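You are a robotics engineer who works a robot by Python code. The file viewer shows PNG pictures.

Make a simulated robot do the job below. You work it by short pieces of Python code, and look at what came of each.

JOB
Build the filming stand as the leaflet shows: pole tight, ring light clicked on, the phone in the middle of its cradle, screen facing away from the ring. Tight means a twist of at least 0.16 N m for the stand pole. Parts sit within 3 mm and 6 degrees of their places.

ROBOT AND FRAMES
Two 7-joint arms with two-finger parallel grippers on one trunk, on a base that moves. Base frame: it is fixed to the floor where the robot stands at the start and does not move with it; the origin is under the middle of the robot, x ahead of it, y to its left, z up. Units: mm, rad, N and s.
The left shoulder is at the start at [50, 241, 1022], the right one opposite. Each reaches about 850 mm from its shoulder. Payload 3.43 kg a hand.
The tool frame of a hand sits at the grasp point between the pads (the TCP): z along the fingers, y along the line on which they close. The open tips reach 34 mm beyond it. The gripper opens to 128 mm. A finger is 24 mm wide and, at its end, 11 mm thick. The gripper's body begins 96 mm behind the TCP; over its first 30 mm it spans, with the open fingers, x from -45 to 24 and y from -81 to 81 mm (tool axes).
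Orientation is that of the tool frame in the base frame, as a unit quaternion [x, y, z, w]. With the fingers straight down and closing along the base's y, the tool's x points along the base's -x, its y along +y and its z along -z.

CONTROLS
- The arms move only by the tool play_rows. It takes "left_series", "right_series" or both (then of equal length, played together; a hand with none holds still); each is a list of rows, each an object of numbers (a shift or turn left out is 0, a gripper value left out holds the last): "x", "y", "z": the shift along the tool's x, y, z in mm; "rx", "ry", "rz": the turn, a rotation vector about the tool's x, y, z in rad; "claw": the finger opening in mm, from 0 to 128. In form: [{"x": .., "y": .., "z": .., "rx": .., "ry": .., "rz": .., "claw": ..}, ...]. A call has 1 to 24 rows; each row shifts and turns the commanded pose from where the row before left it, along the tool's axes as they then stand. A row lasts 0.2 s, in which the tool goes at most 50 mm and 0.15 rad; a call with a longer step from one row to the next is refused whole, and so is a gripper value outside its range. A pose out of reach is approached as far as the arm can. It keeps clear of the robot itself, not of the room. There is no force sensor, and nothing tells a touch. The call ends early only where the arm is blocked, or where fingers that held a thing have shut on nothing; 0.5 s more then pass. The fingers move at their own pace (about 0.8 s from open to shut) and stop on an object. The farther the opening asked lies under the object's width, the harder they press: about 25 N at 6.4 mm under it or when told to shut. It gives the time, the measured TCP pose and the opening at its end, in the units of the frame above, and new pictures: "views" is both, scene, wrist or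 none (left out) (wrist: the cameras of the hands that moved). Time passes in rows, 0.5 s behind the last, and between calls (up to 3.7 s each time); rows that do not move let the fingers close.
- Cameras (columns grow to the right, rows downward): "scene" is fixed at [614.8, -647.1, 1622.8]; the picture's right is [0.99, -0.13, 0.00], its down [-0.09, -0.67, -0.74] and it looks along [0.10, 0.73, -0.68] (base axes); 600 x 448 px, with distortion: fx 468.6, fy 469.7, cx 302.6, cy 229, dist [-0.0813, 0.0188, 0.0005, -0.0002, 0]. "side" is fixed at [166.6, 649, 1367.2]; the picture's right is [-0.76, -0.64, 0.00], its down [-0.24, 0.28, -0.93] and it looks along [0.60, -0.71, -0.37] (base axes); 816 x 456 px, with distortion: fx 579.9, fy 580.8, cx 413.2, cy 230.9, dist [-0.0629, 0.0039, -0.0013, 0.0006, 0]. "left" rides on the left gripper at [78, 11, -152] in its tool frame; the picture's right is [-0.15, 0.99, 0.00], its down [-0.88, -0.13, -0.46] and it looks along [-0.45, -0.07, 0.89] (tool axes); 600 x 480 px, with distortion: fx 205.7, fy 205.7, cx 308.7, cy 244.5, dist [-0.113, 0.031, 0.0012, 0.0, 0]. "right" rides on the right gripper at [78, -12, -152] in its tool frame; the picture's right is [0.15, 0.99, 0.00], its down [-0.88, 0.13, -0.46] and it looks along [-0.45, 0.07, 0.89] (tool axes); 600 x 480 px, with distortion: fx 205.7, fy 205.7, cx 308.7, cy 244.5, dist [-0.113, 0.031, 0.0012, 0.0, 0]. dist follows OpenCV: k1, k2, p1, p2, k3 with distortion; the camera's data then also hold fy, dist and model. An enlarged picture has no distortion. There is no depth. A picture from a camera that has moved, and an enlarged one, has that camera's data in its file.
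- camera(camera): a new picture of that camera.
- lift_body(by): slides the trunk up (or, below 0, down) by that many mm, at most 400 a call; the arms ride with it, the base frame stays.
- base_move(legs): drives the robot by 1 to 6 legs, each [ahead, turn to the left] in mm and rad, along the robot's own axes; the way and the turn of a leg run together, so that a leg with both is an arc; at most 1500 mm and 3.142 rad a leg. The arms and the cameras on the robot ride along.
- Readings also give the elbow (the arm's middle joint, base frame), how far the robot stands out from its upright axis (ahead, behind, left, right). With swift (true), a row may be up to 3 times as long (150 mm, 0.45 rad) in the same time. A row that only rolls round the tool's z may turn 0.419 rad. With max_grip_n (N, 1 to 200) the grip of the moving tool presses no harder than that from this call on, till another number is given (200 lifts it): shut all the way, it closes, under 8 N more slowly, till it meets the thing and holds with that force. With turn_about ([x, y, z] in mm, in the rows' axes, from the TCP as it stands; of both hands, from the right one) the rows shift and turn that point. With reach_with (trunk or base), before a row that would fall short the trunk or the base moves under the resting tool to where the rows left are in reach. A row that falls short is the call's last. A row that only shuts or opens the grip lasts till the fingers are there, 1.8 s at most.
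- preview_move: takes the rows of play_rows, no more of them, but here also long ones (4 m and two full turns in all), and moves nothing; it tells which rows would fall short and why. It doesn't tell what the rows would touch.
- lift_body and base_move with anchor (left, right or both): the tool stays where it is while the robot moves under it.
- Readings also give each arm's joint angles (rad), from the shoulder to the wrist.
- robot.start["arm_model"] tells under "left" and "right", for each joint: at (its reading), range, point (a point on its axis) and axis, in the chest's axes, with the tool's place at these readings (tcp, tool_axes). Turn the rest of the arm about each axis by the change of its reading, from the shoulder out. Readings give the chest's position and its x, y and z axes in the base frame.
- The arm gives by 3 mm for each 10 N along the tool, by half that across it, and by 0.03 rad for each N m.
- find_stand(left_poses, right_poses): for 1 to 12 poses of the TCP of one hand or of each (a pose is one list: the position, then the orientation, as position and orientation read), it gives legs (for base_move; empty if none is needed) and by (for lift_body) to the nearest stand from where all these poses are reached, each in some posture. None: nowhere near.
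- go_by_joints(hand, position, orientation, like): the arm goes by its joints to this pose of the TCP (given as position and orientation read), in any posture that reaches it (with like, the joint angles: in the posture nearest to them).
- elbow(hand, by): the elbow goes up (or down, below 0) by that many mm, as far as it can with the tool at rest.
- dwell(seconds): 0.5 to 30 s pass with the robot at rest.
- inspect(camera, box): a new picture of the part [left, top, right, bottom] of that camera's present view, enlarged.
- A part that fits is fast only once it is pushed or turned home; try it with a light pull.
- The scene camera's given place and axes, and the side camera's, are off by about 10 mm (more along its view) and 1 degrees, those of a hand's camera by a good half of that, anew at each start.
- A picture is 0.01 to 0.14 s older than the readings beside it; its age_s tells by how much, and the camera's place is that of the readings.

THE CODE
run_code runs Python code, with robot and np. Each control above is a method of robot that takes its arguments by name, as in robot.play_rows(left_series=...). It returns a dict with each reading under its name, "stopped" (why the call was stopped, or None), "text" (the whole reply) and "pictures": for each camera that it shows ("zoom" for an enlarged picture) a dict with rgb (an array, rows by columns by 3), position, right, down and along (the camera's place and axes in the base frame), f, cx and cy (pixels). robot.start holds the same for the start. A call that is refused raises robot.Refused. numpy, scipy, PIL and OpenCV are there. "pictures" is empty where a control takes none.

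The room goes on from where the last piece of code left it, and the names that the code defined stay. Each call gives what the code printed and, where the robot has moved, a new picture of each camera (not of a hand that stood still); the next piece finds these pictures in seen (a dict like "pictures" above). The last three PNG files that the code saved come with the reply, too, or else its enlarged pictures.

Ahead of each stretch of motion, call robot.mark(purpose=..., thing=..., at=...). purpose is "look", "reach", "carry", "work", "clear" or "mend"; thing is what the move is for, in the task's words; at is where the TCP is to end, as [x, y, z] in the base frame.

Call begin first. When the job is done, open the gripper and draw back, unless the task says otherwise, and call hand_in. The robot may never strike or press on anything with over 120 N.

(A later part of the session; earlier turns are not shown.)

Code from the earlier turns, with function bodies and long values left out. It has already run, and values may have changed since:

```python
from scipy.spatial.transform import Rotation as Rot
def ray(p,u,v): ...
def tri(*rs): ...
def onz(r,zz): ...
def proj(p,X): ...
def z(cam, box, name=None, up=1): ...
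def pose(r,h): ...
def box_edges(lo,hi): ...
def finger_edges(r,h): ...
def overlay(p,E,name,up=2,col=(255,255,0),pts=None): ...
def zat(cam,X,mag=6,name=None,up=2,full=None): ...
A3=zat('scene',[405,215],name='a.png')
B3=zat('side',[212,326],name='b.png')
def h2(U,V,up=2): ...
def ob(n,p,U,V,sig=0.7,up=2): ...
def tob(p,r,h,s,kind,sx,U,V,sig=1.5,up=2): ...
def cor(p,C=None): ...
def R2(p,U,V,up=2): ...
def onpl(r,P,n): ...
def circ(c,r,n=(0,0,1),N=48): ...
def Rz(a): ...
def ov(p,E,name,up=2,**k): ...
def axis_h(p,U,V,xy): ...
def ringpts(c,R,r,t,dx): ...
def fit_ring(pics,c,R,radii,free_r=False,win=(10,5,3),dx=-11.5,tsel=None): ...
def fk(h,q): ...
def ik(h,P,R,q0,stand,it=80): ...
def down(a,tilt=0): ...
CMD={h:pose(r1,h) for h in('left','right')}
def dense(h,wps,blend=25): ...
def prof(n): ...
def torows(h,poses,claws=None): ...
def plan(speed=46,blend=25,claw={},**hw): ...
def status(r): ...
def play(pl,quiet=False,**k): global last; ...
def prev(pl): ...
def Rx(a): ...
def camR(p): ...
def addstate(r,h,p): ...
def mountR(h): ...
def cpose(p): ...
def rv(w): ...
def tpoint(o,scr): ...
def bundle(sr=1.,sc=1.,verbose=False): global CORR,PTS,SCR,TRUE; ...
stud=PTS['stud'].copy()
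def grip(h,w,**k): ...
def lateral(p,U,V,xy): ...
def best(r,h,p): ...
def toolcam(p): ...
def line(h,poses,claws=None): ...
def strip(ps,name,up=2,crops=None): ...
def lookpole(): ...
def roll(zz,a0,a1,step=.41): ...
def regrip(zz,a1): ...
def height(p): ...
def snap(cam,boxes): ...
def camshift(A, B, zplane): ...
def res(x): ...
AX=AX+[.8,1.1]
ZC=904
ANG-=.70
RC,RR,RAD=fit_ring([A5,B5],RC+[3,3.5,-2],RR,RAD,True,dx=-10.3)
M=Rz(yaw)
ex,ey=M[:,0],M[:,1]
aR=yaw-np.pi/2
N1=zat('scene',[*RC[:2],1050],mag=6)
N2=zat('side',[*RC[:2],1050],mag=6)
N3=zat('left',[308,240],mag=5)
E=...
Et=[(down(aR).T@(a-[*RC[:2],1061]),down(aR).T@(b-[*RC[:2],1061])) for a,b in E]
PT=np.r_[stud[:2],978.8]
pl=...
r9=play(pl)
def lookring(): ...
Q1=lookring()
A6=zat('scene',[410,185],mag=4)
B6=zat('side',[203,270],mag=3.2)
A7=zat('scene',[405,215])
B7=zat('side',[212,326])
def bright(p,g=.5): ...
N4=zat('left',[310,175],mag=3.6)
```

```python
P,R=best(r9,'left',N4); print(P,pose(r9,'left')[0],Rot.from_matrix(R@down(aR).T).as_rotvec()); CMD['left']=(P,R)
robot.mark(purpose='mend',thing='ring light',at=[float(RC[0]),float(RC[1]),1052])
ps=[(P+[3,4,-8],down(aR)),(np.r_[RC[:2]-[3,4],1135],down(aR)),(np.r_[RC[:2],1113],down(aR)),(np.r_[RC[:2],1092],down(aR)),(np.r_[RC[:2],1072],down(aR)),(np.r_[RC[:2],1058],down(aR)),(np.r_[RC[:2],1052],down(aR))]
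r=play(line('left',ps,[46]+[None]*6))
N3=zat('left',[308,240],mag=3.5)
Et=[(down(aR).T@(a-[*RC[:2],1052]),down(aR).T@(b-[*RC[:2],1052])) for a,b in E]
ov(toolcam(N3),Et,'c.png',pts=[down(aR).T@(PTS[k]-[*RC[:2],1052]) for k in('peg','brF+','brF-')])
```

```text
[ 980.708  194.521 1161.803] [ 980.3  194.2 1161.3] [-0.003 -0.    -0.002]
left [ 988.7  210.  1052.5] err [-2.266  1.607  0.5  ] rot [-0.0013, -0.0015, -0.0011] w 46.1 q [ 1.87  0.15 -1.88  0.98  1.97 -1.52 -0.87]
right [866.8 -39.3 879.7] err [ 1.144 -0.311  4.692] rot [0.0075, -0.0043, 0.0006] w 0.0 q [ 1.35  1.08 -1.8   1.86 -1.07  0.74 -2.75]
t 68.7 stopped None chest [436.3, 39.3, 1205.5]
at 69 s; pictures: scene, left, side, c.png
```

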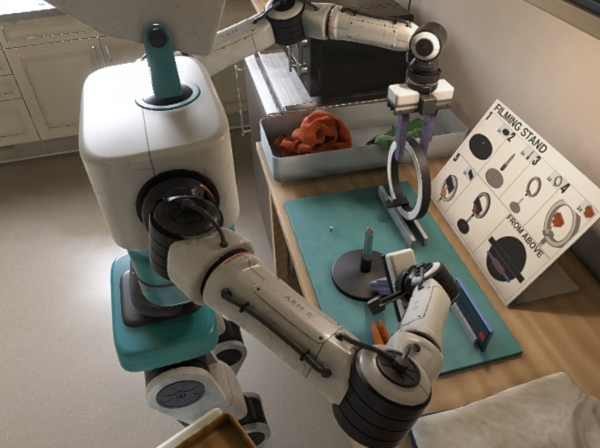

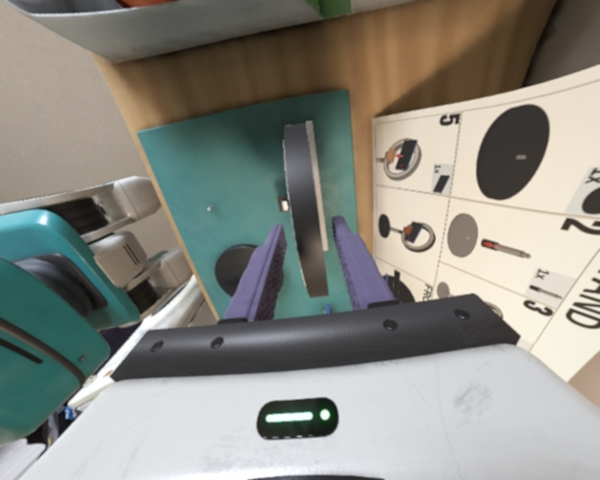

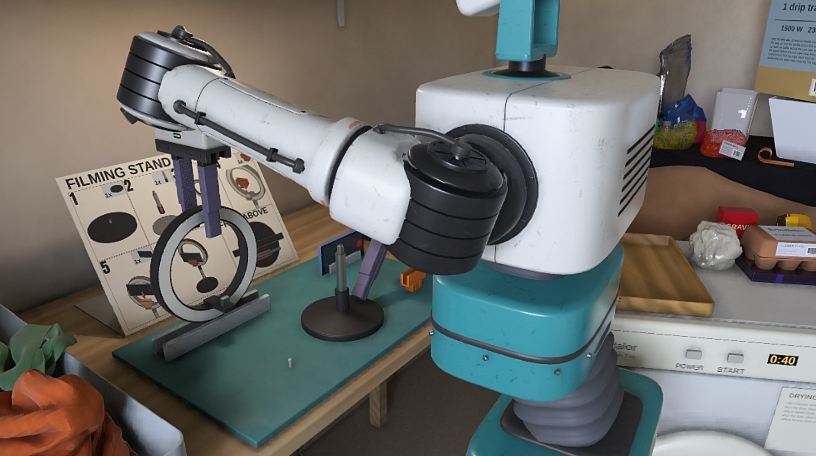

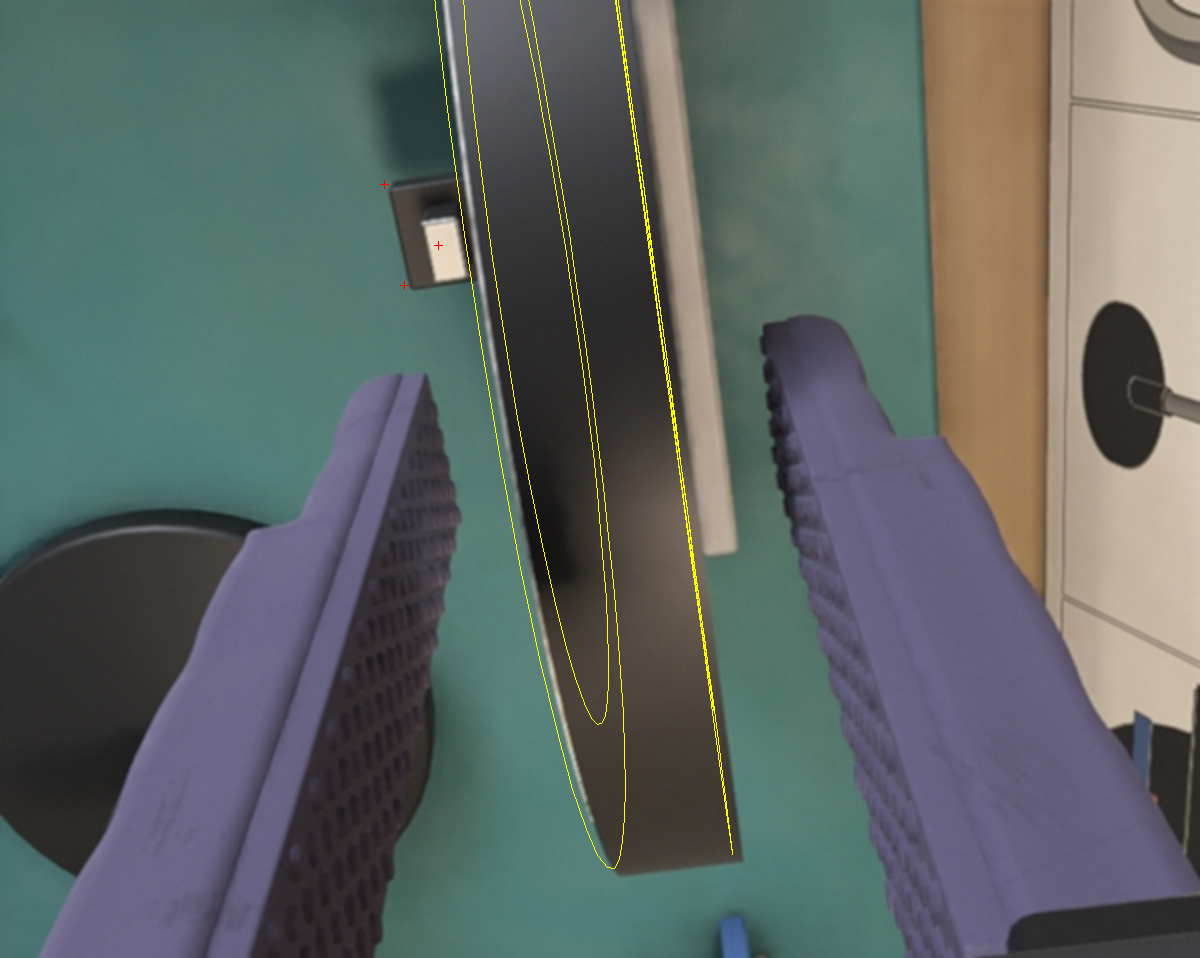

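```python
CMD['left']=(CMD['left'][0]-1.4*ex+.7*ey,CMD['left'][1])
robot.mark(purpose='mend',thing='ring light',at=[float(RC[0]),float(RC[1]),1058])
G=(np.r_[RC[:2],1052],down(aR))
r=play(line('left',[G,G],[None,0]))
def ringnow(c,R):
    a=zat('scene',c,mag=4);b=zat('side',c,mag=3.2); return fit_ring([a,b],c,R,RAD,False,dx=-10.3,win=(14,7,4,3))[:2]+((a,b),)
c1=ringnow(RC,RR)
r=play(line('left',[(np.r_[RC[:2],zz],down(aR)) for zz in(1053,1055,1058)]))
c2=ringnow(RC+[0,0,3],RR)
```

```text
left [ 990.   208.6 1052.3] err [-0.966  0.207  0.3  ] rot [-0.0028, -0.0001, -0.0011] w 19.9 q [ 1.87  0.14 -1.88  0.96  1.96 -1.53 -0.88]
right [866.8 -39.3 879.7] err [ 1.144 -0.311  4.692] rot [0.0073, -0.0024, 0.0013] w 0.0 q [ 1.35  1.08 -1.8   1.86 -1.07  0.74 -2.75]
t 70.0 stopped None chest [436.3, 39.3, 1205.5]
ring [991.074 208.494 960.573] normal [ 0.994  0.105 -0.003] yaw 6.016306739435588 [78.662 97.216] n 634 med 0.1829831890958557
left [ 991.9  208.9 1058.3] err [0.934 0.507 0.3  ] rot [-0.0028, -0.0001, -0.0011] w 19.9 q [ 1.88  0.14 -1.87  0.96  1.97 -1.54 -0.88]
right [866.9 -39.3 879.7] err [ 1.244 -0.311  4.692] rot [0.0073, -0.0024, 0.0013] w 0.0 q [ 1.35  1.08 -1.8   1.86 -1.07  0.74 -2.75]
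t 71.2 stopped None chest [436.4, 39.3, 1205.5]
ring [990.96  209.035 965.474] normal [ 0.994  0.105 -0.003] yaw 6.0439414646724 [78.662 97.216] n 632 med 0.18427606751100203
at 71 s; pictures: scene, left, side, 180_zoom.png, 182_zoom.png, 183_zoom.png
```

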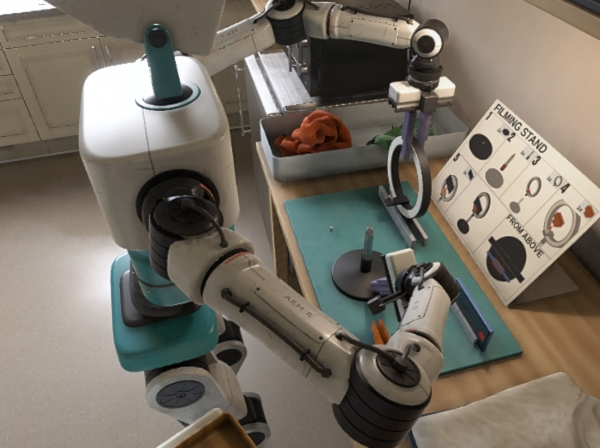

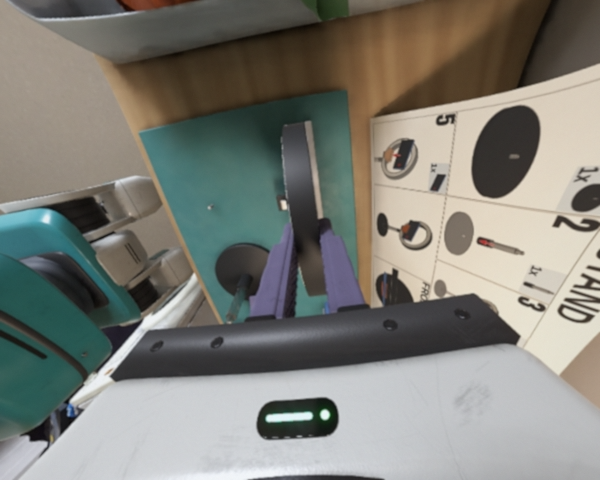

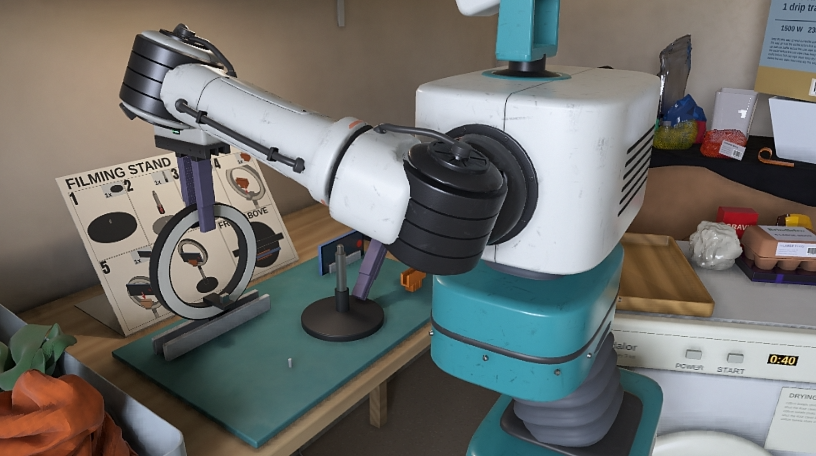

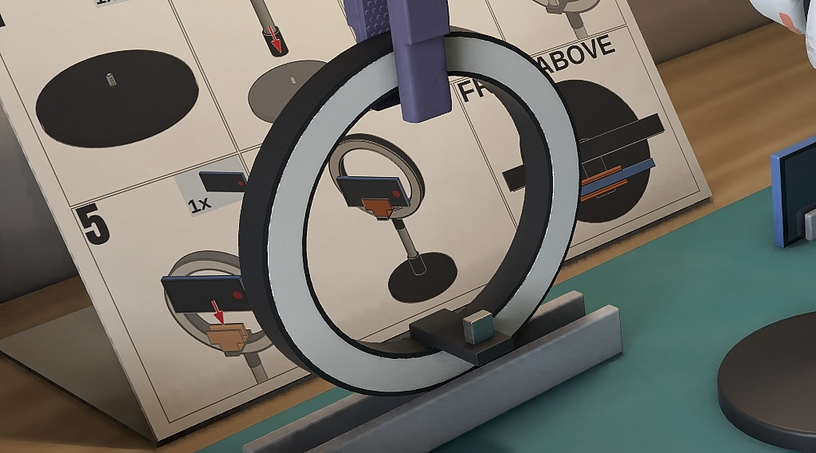

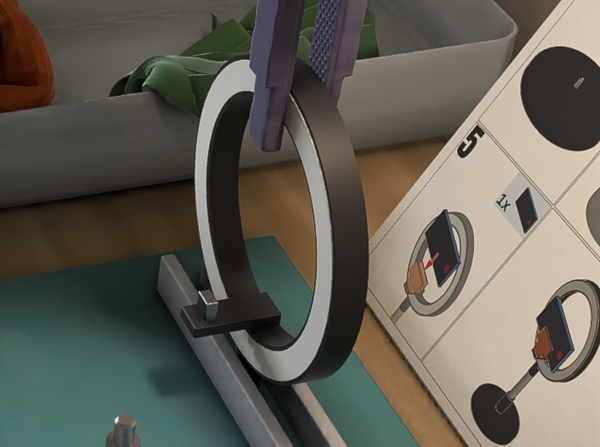

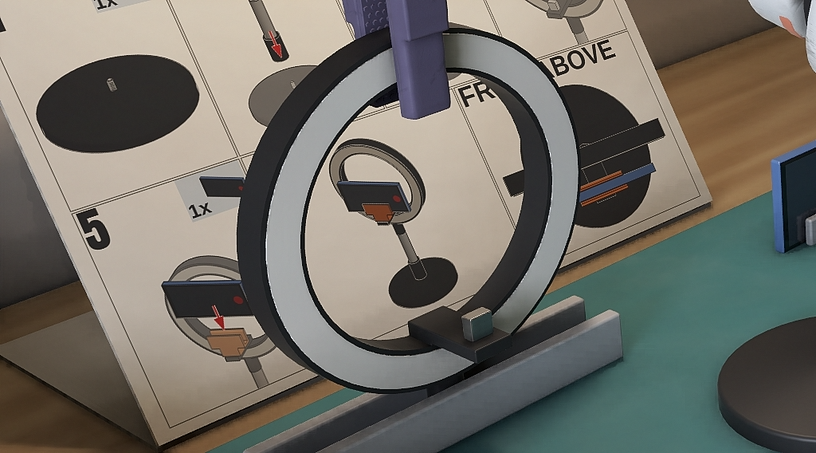

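```python
robot.mark(purpose='carry',thing='ring light',at=[float(RC[0]),float(RC[1]),1092])
r=play(line('left',[(np.r_[RC[:2]-[0,.4],zz],down(aR)) for zz in(1061,1064,1067,1071,1076,1083,1092)]))
c3=ringnow(RC+[0,0,38.5],RR)
ok=r['stopped'] is None and abs(c3[0][2]-(RC[2]+39))<2
strip(c3[2],'a.png',1.2)
print(ok)
```

```text
left [ 989.3  208.  1091.7] err [-1.666  0.007 -0.3  ] rot [-0.0028, -0.0001, -0.0011] w 19.9 q [ 1.93  0.11 -1.87  0.9   2.01 -1.6  -0.91]
right [866.9 -39.4 879.7] err [ 1.244 -0.411  4.692] rot [0.0073, -0.0024, 0.0013] w 0.0 q [ 1.35  1.08 -1.8   1.86 -1.07  0.74 -2.75]
t 73.0 stopped None chest [436.4, 39.3, 1205.2]
ring [991.406 207.813 999.92 ] normal [ 0.994  0.105 -0.003] yaw 6.028385102866436 [78.662 97.216] n 630 med 0.1881144439607454
True
at 73 s; pictures: scene, left, side, a.png
```

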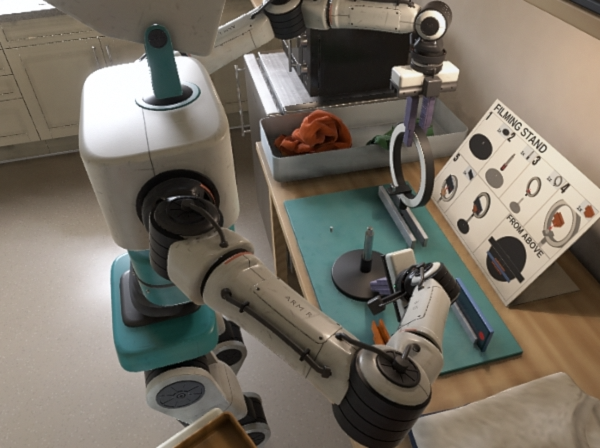

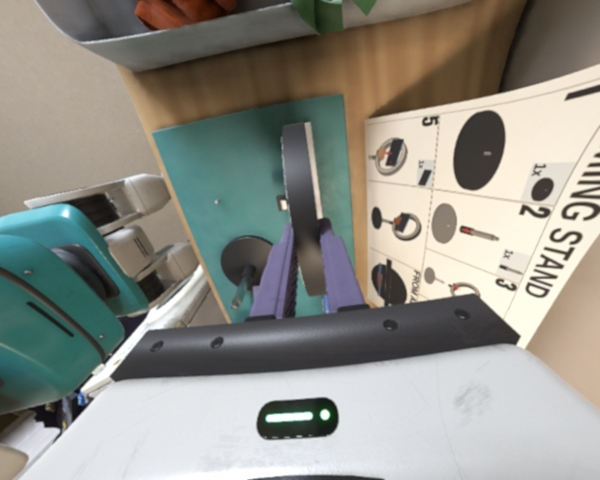

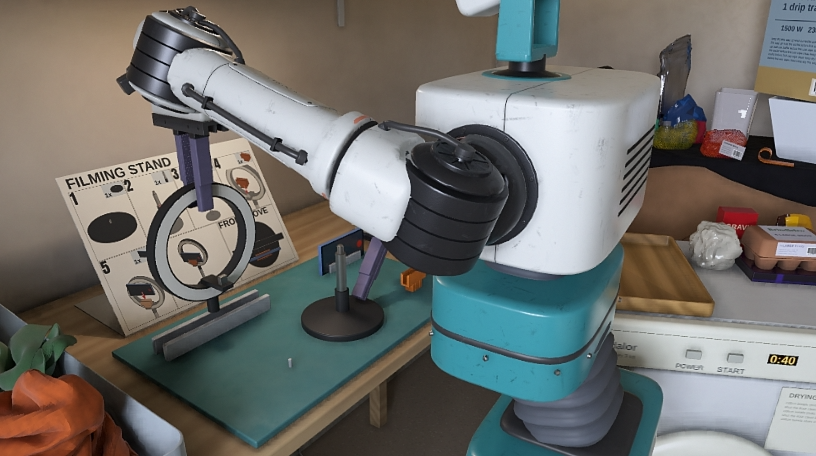

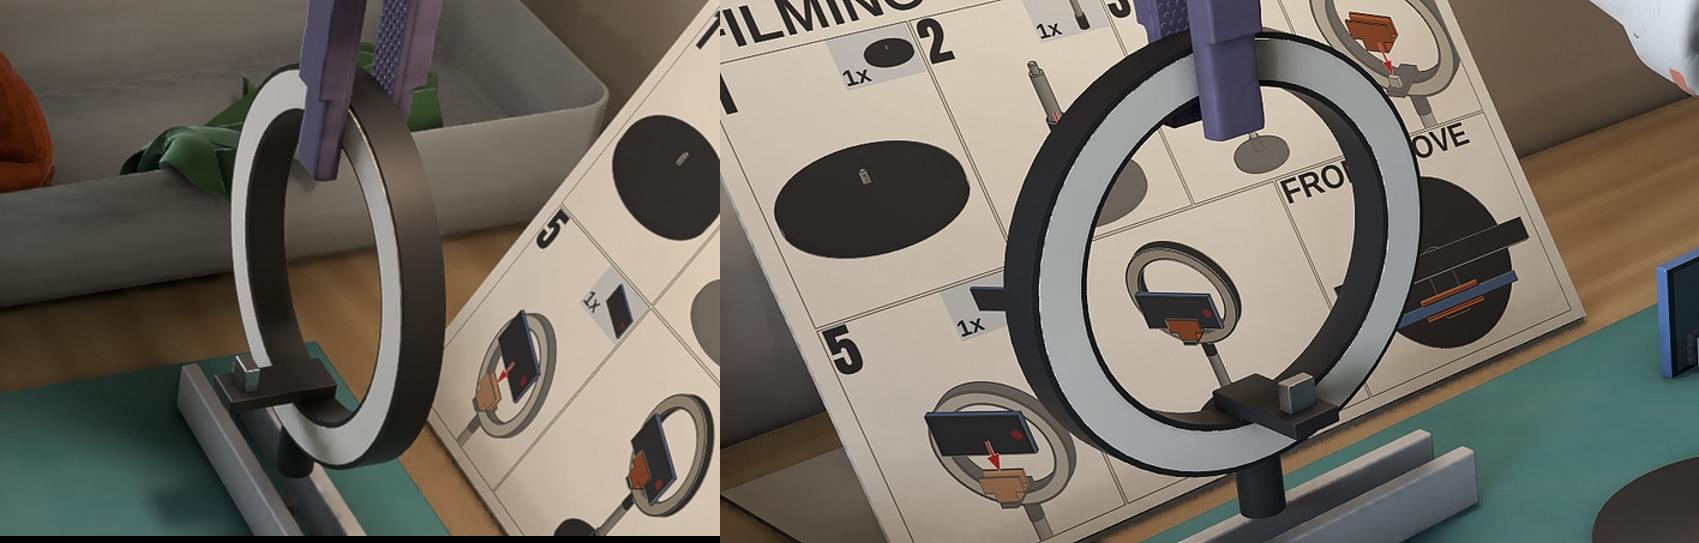

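```python
print('pole top',tri(R2(Q1[0],538.5,443),R2(Q1[1],836.5,424)))
robot.mark(purpose='carry',thing='ring light',at=[852.5,33.3,1205])
pl=plan(speed=26,blend=25,left=[([975,188,1150],down(aR)),([915,112,1220],down(aR)),([852.3,33.3,1230],down(aR)),([852.3,33.3,1205],down(aR))])
r9=play(pl)
Q0=Q1;Q1=lookring()
```

```text
pole top (array([853.444,  33.339, 979.063]), [0.14, 0.14])
left [ 852.7   33.2 1205.5] err [ 0.4 -0.1  0.5] rot [-0.0027, -0.003, 0.0002] w 19.9 q [ 2.23 -0.09 -1.68  1.14  2.24 -1.7  -0.42]
right [866.9 -39.3 879.7] err [ 1.244 -0.311  4.692] rot [0.0075, -0.0043, 0.0006] w 0.0 q [ 1.36  1.08 -1.8   1.86 -1.07  0.75 -2.74]
t 76.3 stopped None chest [435.7, 39.9, 1205.6]
at 76 s; pictures: scene, left, side, a.png, b.png, c.png
```

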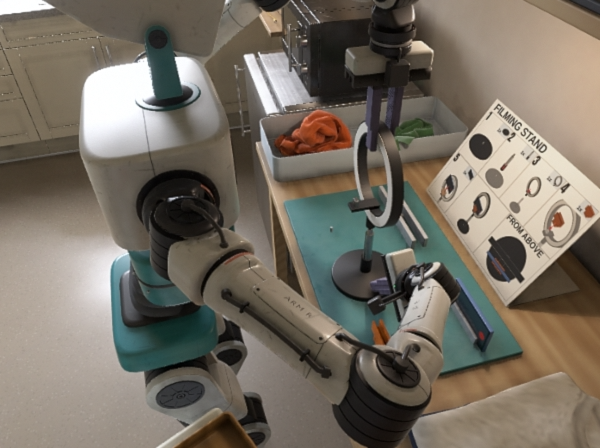

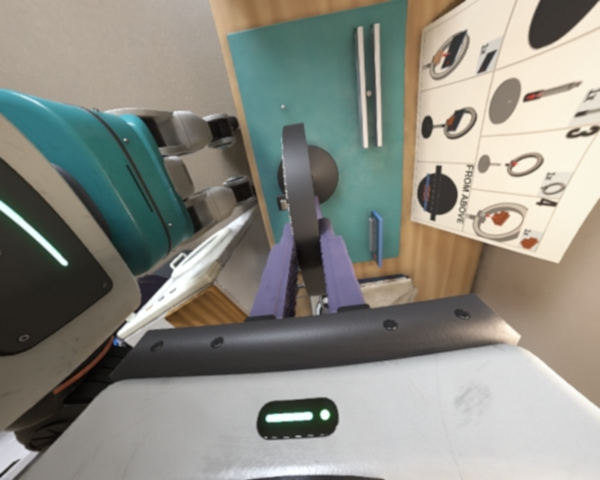

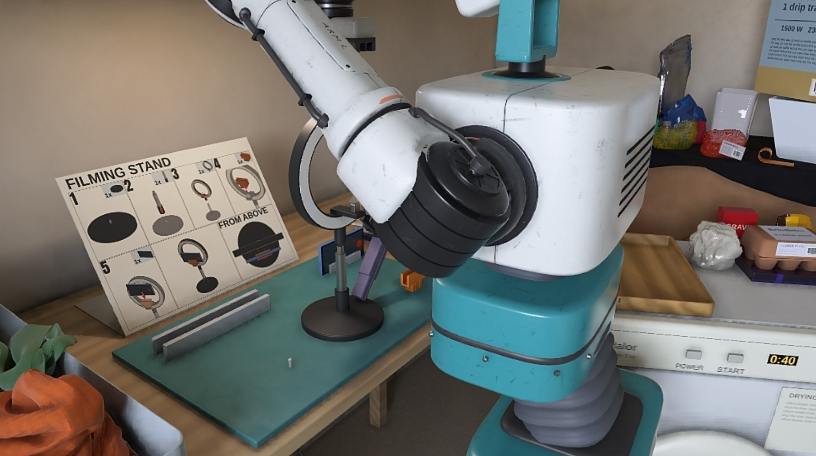

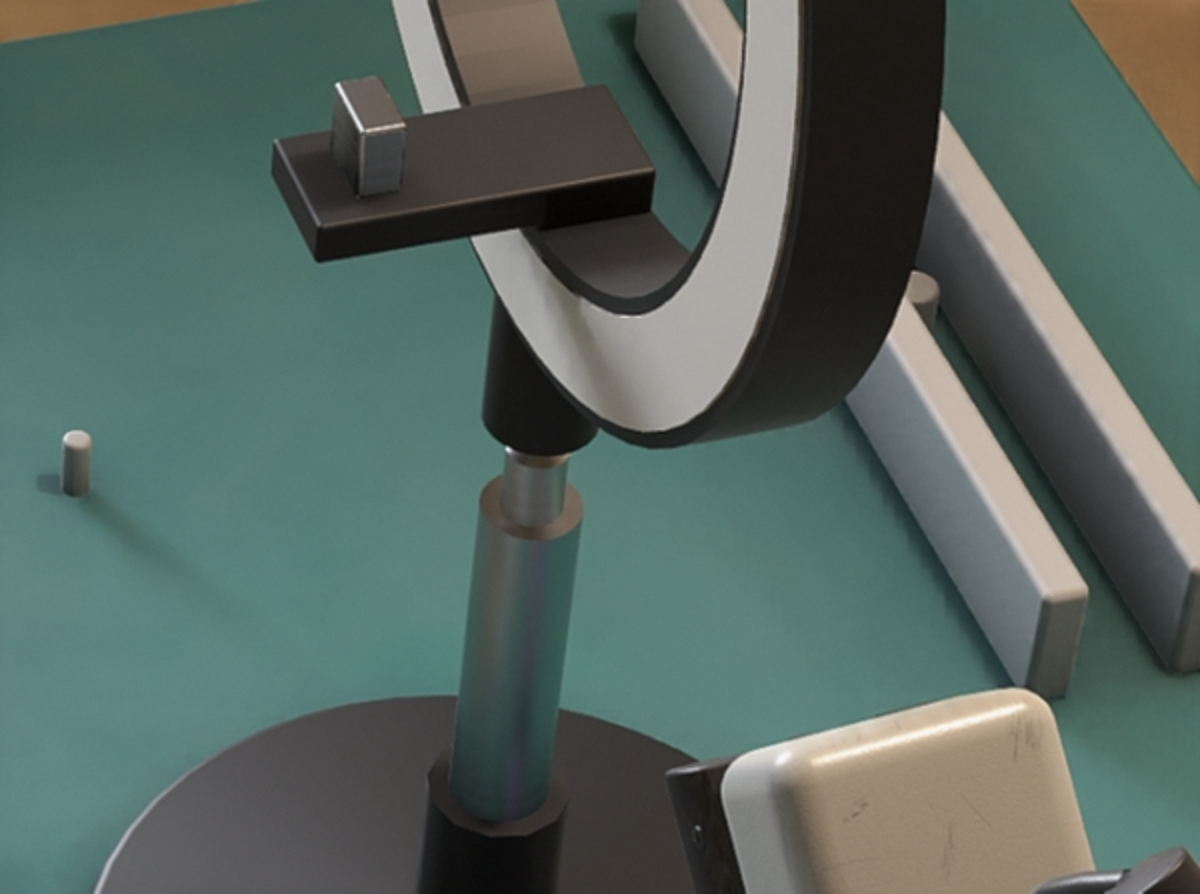

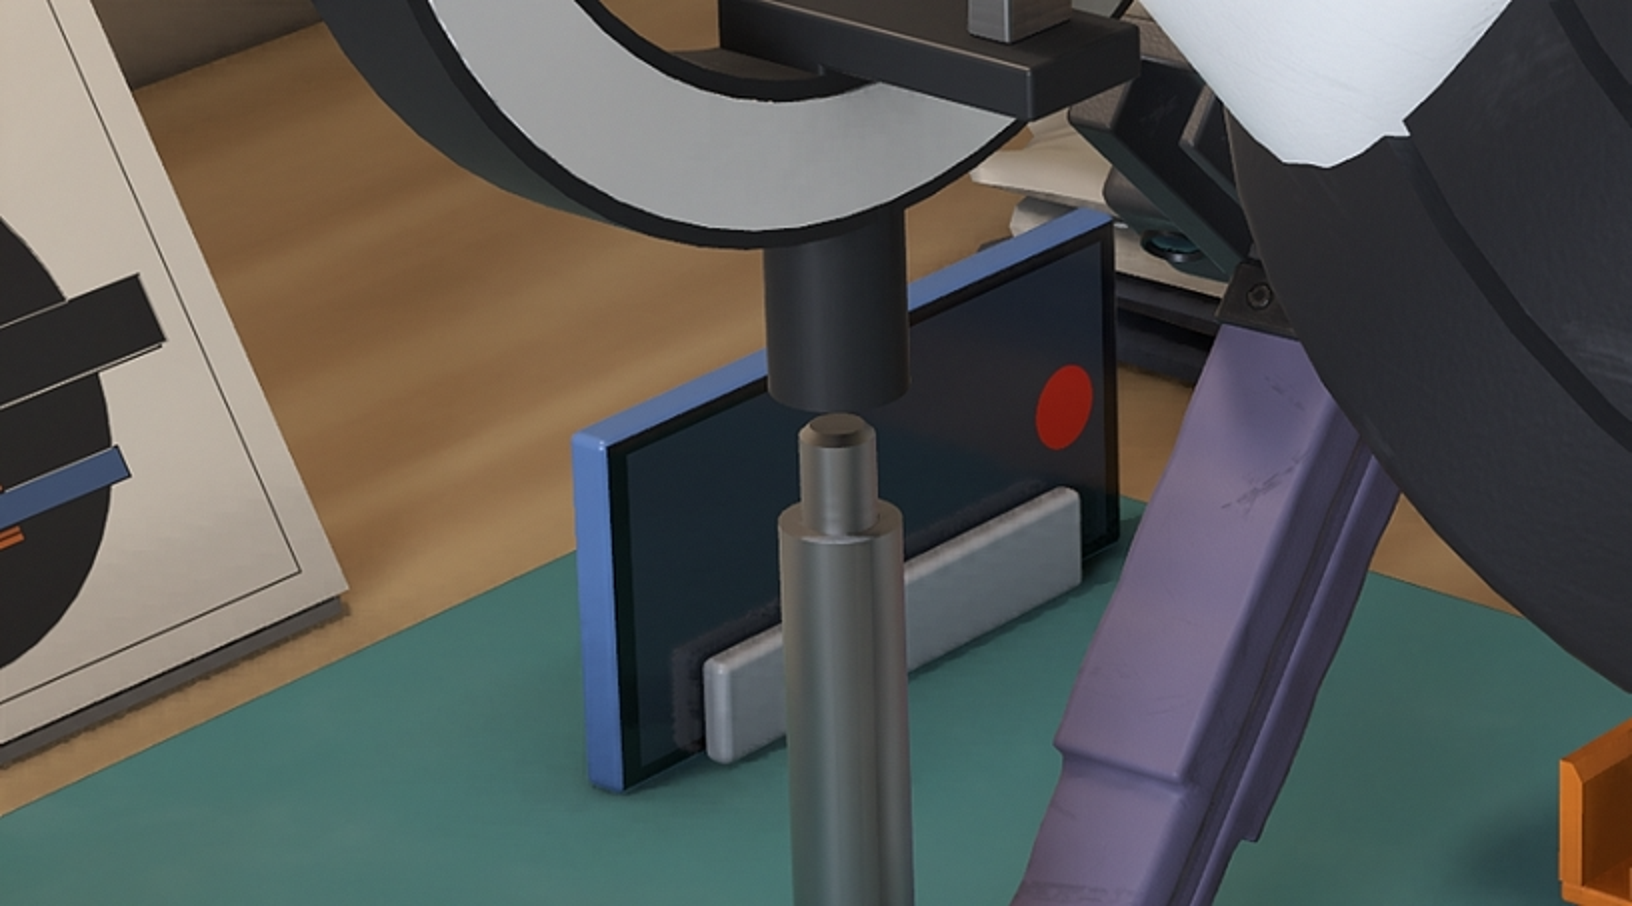

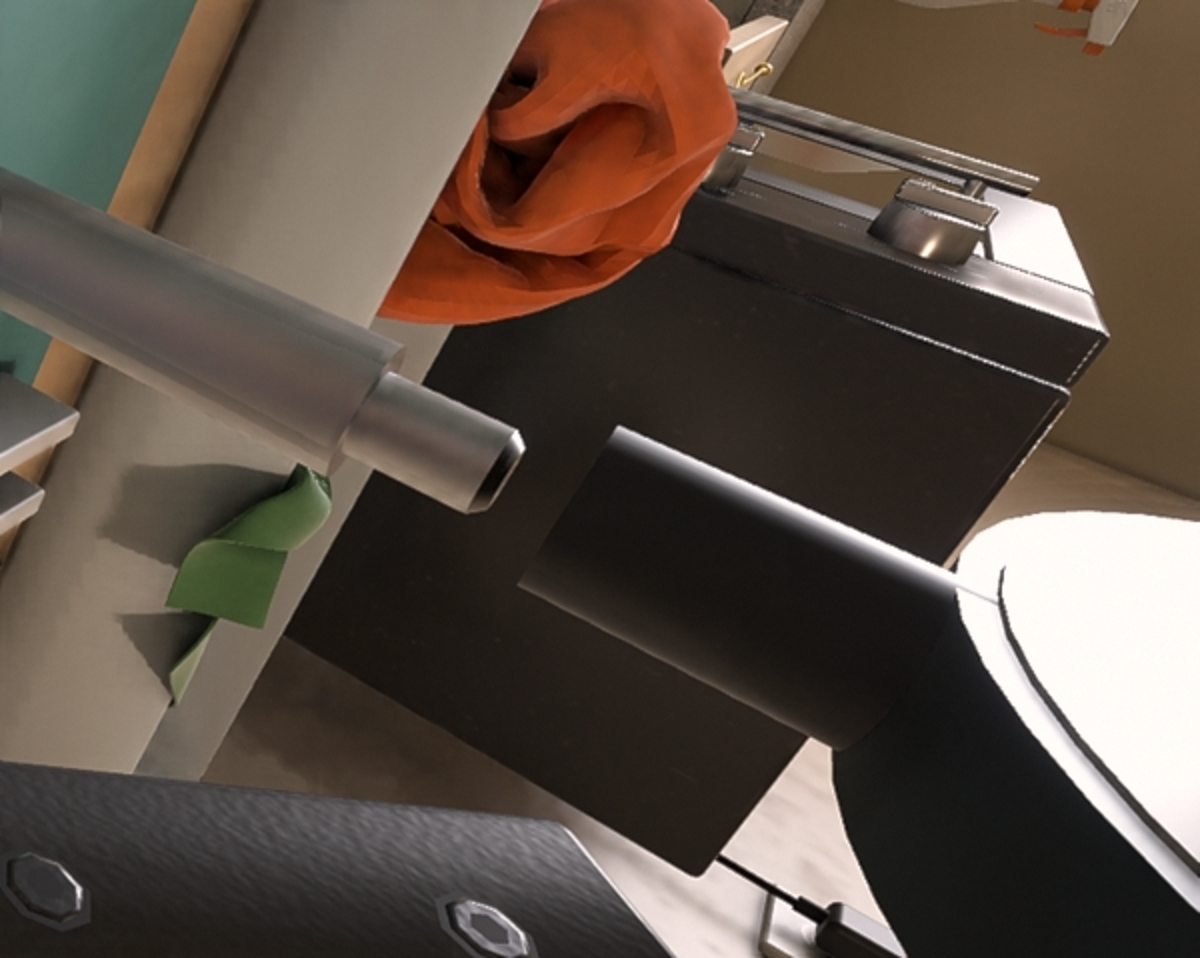

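```python
PT=np.array([853.44,33.34,979.06])
for n,p,uv in [('top',Q1[0],(538.5,443)),('sock',Q1[0],(541,414)),('top',Q1[1],(837,424)),('sock',Q1[1],(840,385)),('sock hi',Q1[1],(835.3,260)),('top',Q1[2],(505,478)),('shoulder',Q1[2],(365,408)),('sock',Q1[2],(568,505)),('sock hi',Q1[2],(872,655))]:
    print(p['cam'],n,lateral(p,*uv,PT))
c4=ringnow(np.array([853,33,1113.5]),RR)
strip([c4[2][0]],'a.png',1)
```

```text
scene top (array([ 0.95, -0.32]), -0.07, 978.9)
scene sock (array([ 0.95, -0.32]), -0.22, 985.6)
side top (array([-0.67, -0.75]), -0.03, 979.2)
side sock (array([-0.67, -0.75]), 0.6, 985.2)
side sock hi (array([-0.67, -0.75]), 0.6, 1004.6)
right top (array([ 0.97, -0.23]), -0.1, 977.7)
right shoulder (array([ 0.97, -0.23]), -0.42, 962.5)
right sock (array([ 0.97, -0.23]), -0.41, 983.8)
right sock hi (array([ 0.97, -0.23]), 0.0, 1010.3)
ring [ 852.823   33.235 1113.358] normal [ 0.994  0.105 -0.002] yaw 6.015708210448473 [78.662 97.216] n 466 med 0.19193732135180294
at 76 s; pictures: a.png
```

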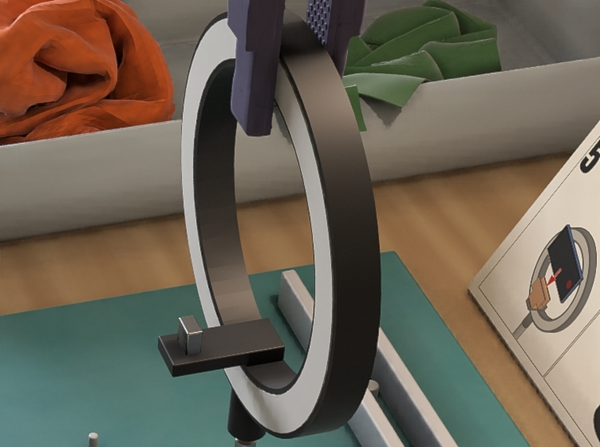

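```python
AX=np.array([852.7,33.75])
robot.mark(purpose='carry',thing='ring light',at=[853,33.5,1183])
r=play(line('left',[(np.r_[AX,zz],down(aR)) for zz in(1203,1200.5,1198,1195.5,1193,1190.5,1188,1185.5,1183)]))
def lookring():
    a,b=zat('side',PT,mag=6),zat('right',PT,mag=4)
    strip([a,bright(b,.7)],'a.png',up=2.6,crops=[(290,60,560,380),(40,90,400,410)]); return a,b
Q2=lookring(); c5=ringnow(np.array([853,33,1094.]),RR); 
```

```text
left [ 852.    33.8 1185.5] err [-0.7   0.05  2.5 ] rot [-0.0056, -0.0003, -0.0026] w 19.9 q [ 2.2  -0.07 -1.69  1.19  2.21 -1.65 -0.39]
right [866.7 -39.3 879.7] err [ 1.044 -0.311  4.692] rot [0.0075, -0.0043, 0.0006] w 0.0 q [ 1.36  1.08 -1.8   1.86 -1.07  0.74 -2.74]
t 78.3 stopped None chest [435.4, 39.8, 1205.7]
ring [ 853.1     33.201 1093.384] normal [ 0.995  0.104 -0.001] yaw 5.994233572325982 [78.662 97.216] n 477 med 0.1919423388392982
at 78 s; pictures: scene, left, side, a.png
```

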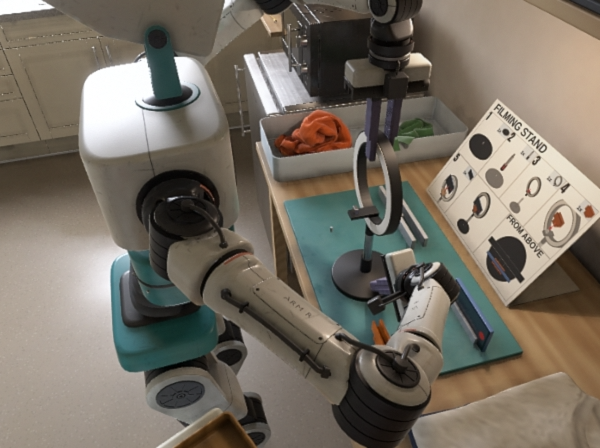

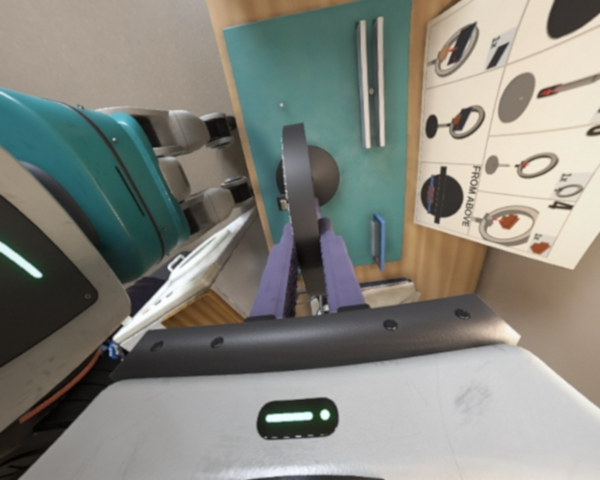

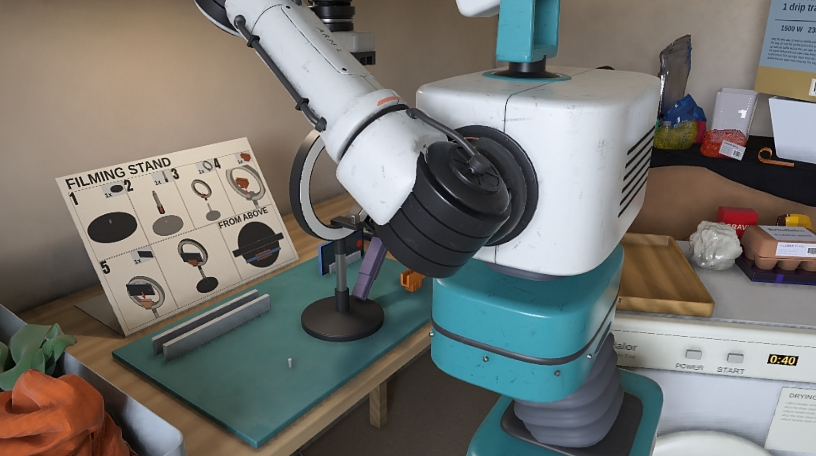

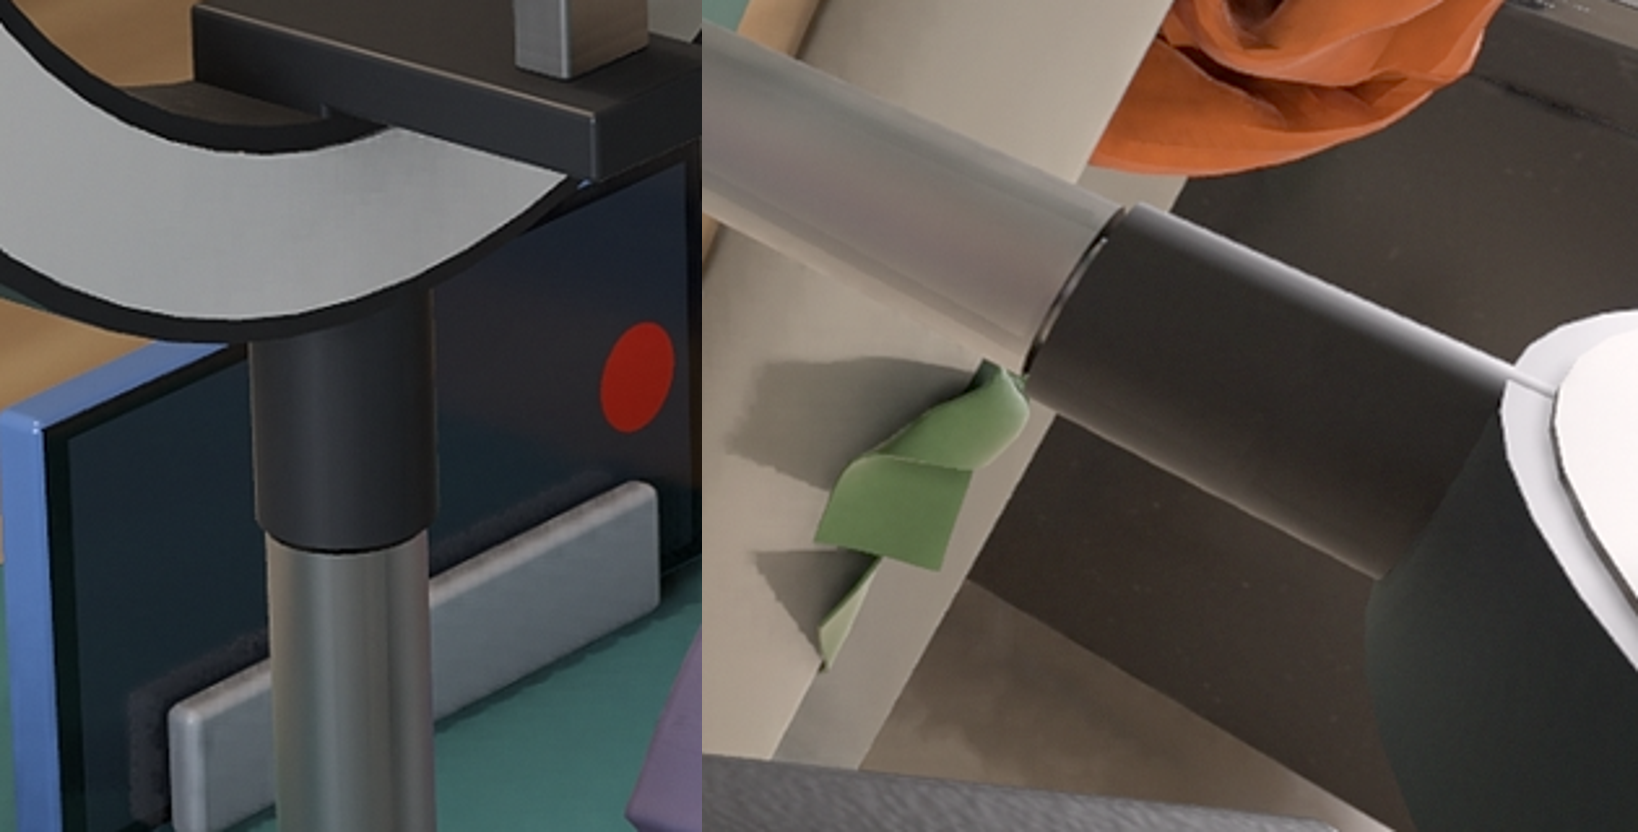

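```python
robot.mark(purpose='work',thing='ring light',at=[853,33.5,1184])
r=play(line('left',[(np.r_[AX,zz],down(aR)) for zz in(1181.3,1179.6,1178)]))
Q3=lookring(); c6=ringnow(np.array([853,33,1093.]),RR); 
```

```text
left [ 851.9   34.  1185. ] err [-0.8   0.25  7.  ] rot [-0.004, -0.0045, -0.0011] w 19.9 q [ 2.19 -0.07 -1.69  1.2   2.21 -1.65 -0.39]
right [866.4 -39.3 879.7] err [ 0.744 -0.311  4.692] rot [0.0093, -0.0041, 0.0005] w 0.0 q [ 1.35  1.08 -1.8   1.86 -1.07  0.74 -2.75]
t 79.1 stopped None chest [435.8, 39.4, 1205.0]
ring [ 852.717   33.722 1092.476] normal [0.994 0.105 0.   ] yaw 6.015933639561789 [78.662 97.216] n 475 med 0.19355162893051853
at 79 s; pictures: scene, side, a.png
```

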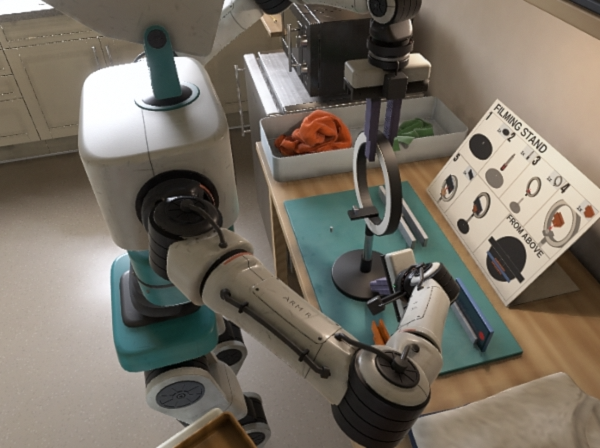

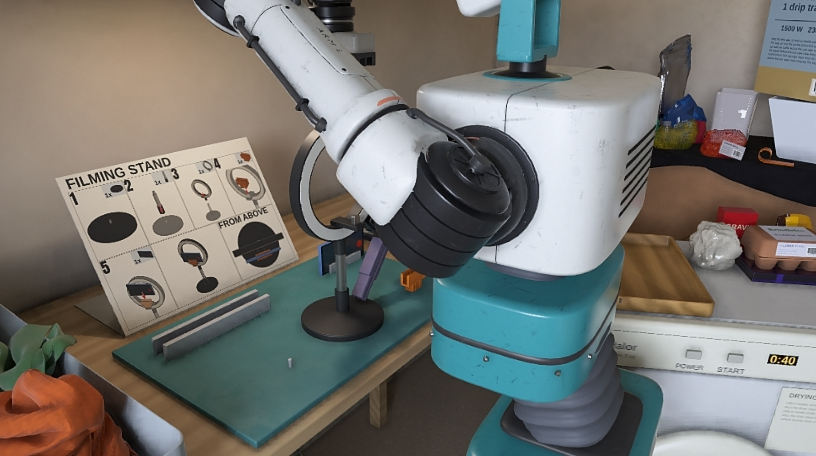

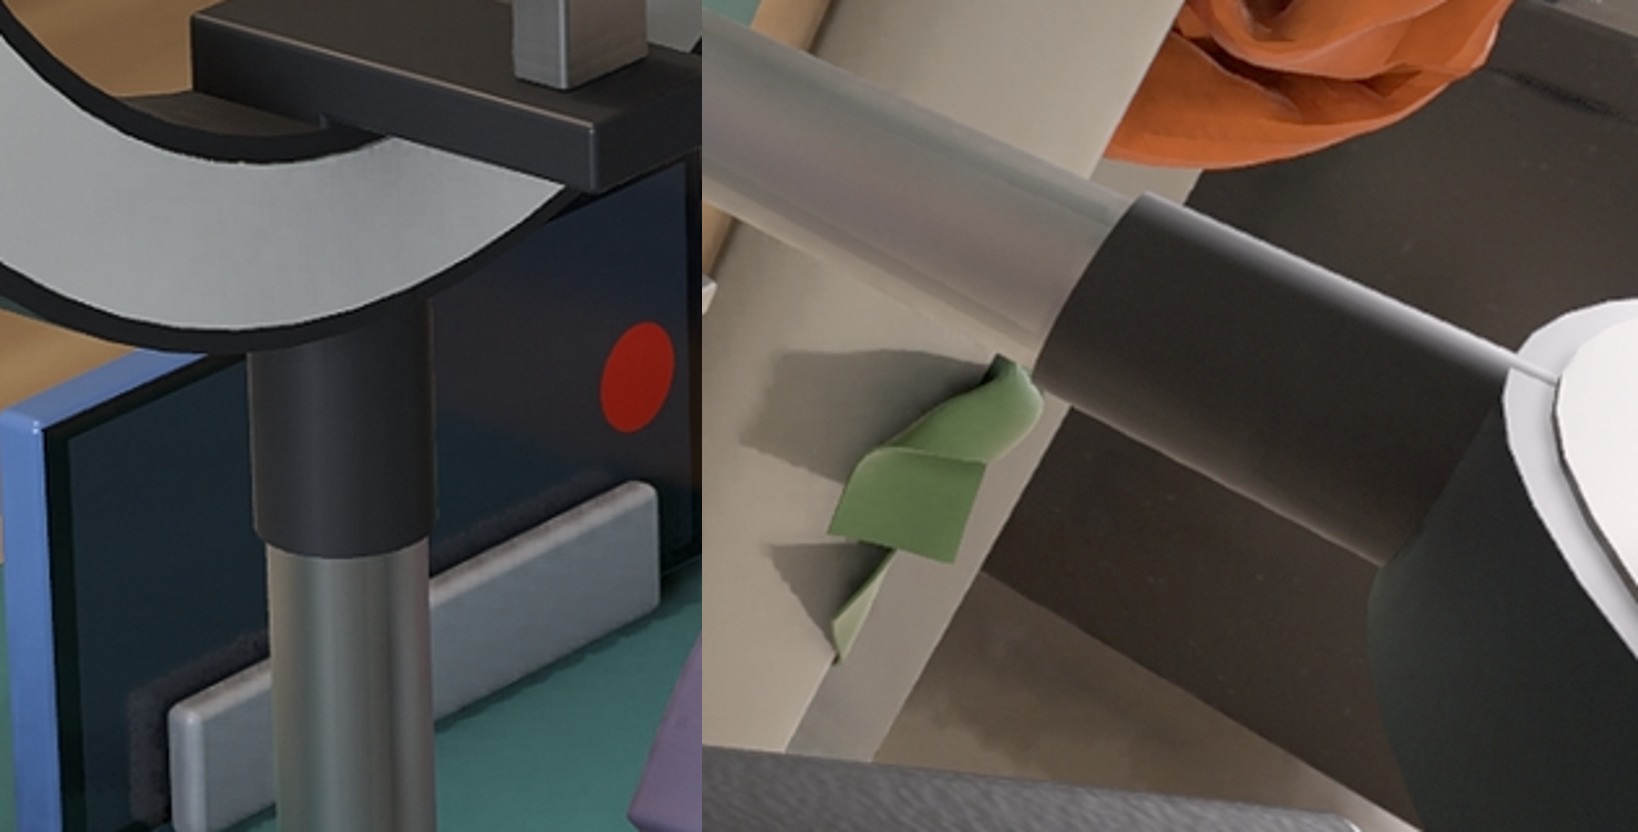

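```python
robot.mark(purpose='work',thing='ring light',at=[853,33.5,1186])
r=play(line('left',[(np.r_[AX,zz],down(aR)) for zz in(1181.5,1184.5,1186.2)]))
Q4=lookring(); c7=ringnow(np.array([853,33,1093.]),RR); 
```

```text
left [ 852.5   32.7 1185.8] err [-0.2  -1.05 -0.4 ] rot [-0.0012, -0.0043, -0.0011] w 19.9 q [ 2.19 -0.07 -1.69  1.19  2.21 -1.66 -0.39]
right [866.5 -39.3 879.6] err [ 0.844 -0.311  4.592] rot [0.0092, -0.0022, 0.0012] w 0.0 q [ 1.36  1.08 -1.8   1.86 -1.07  0.75 -2.75]
t 80.0 stopped None chest [435.8, 39.4, 1204.9]
ring [ 853.065   33.419 1092.535] normal [ 0.995  0.104 -0.002] yaw 5.983941524768058 [78.662 97.216] n 475 med 0.19902993904508465
at 80 s; pictures: scene, side, a.png
```

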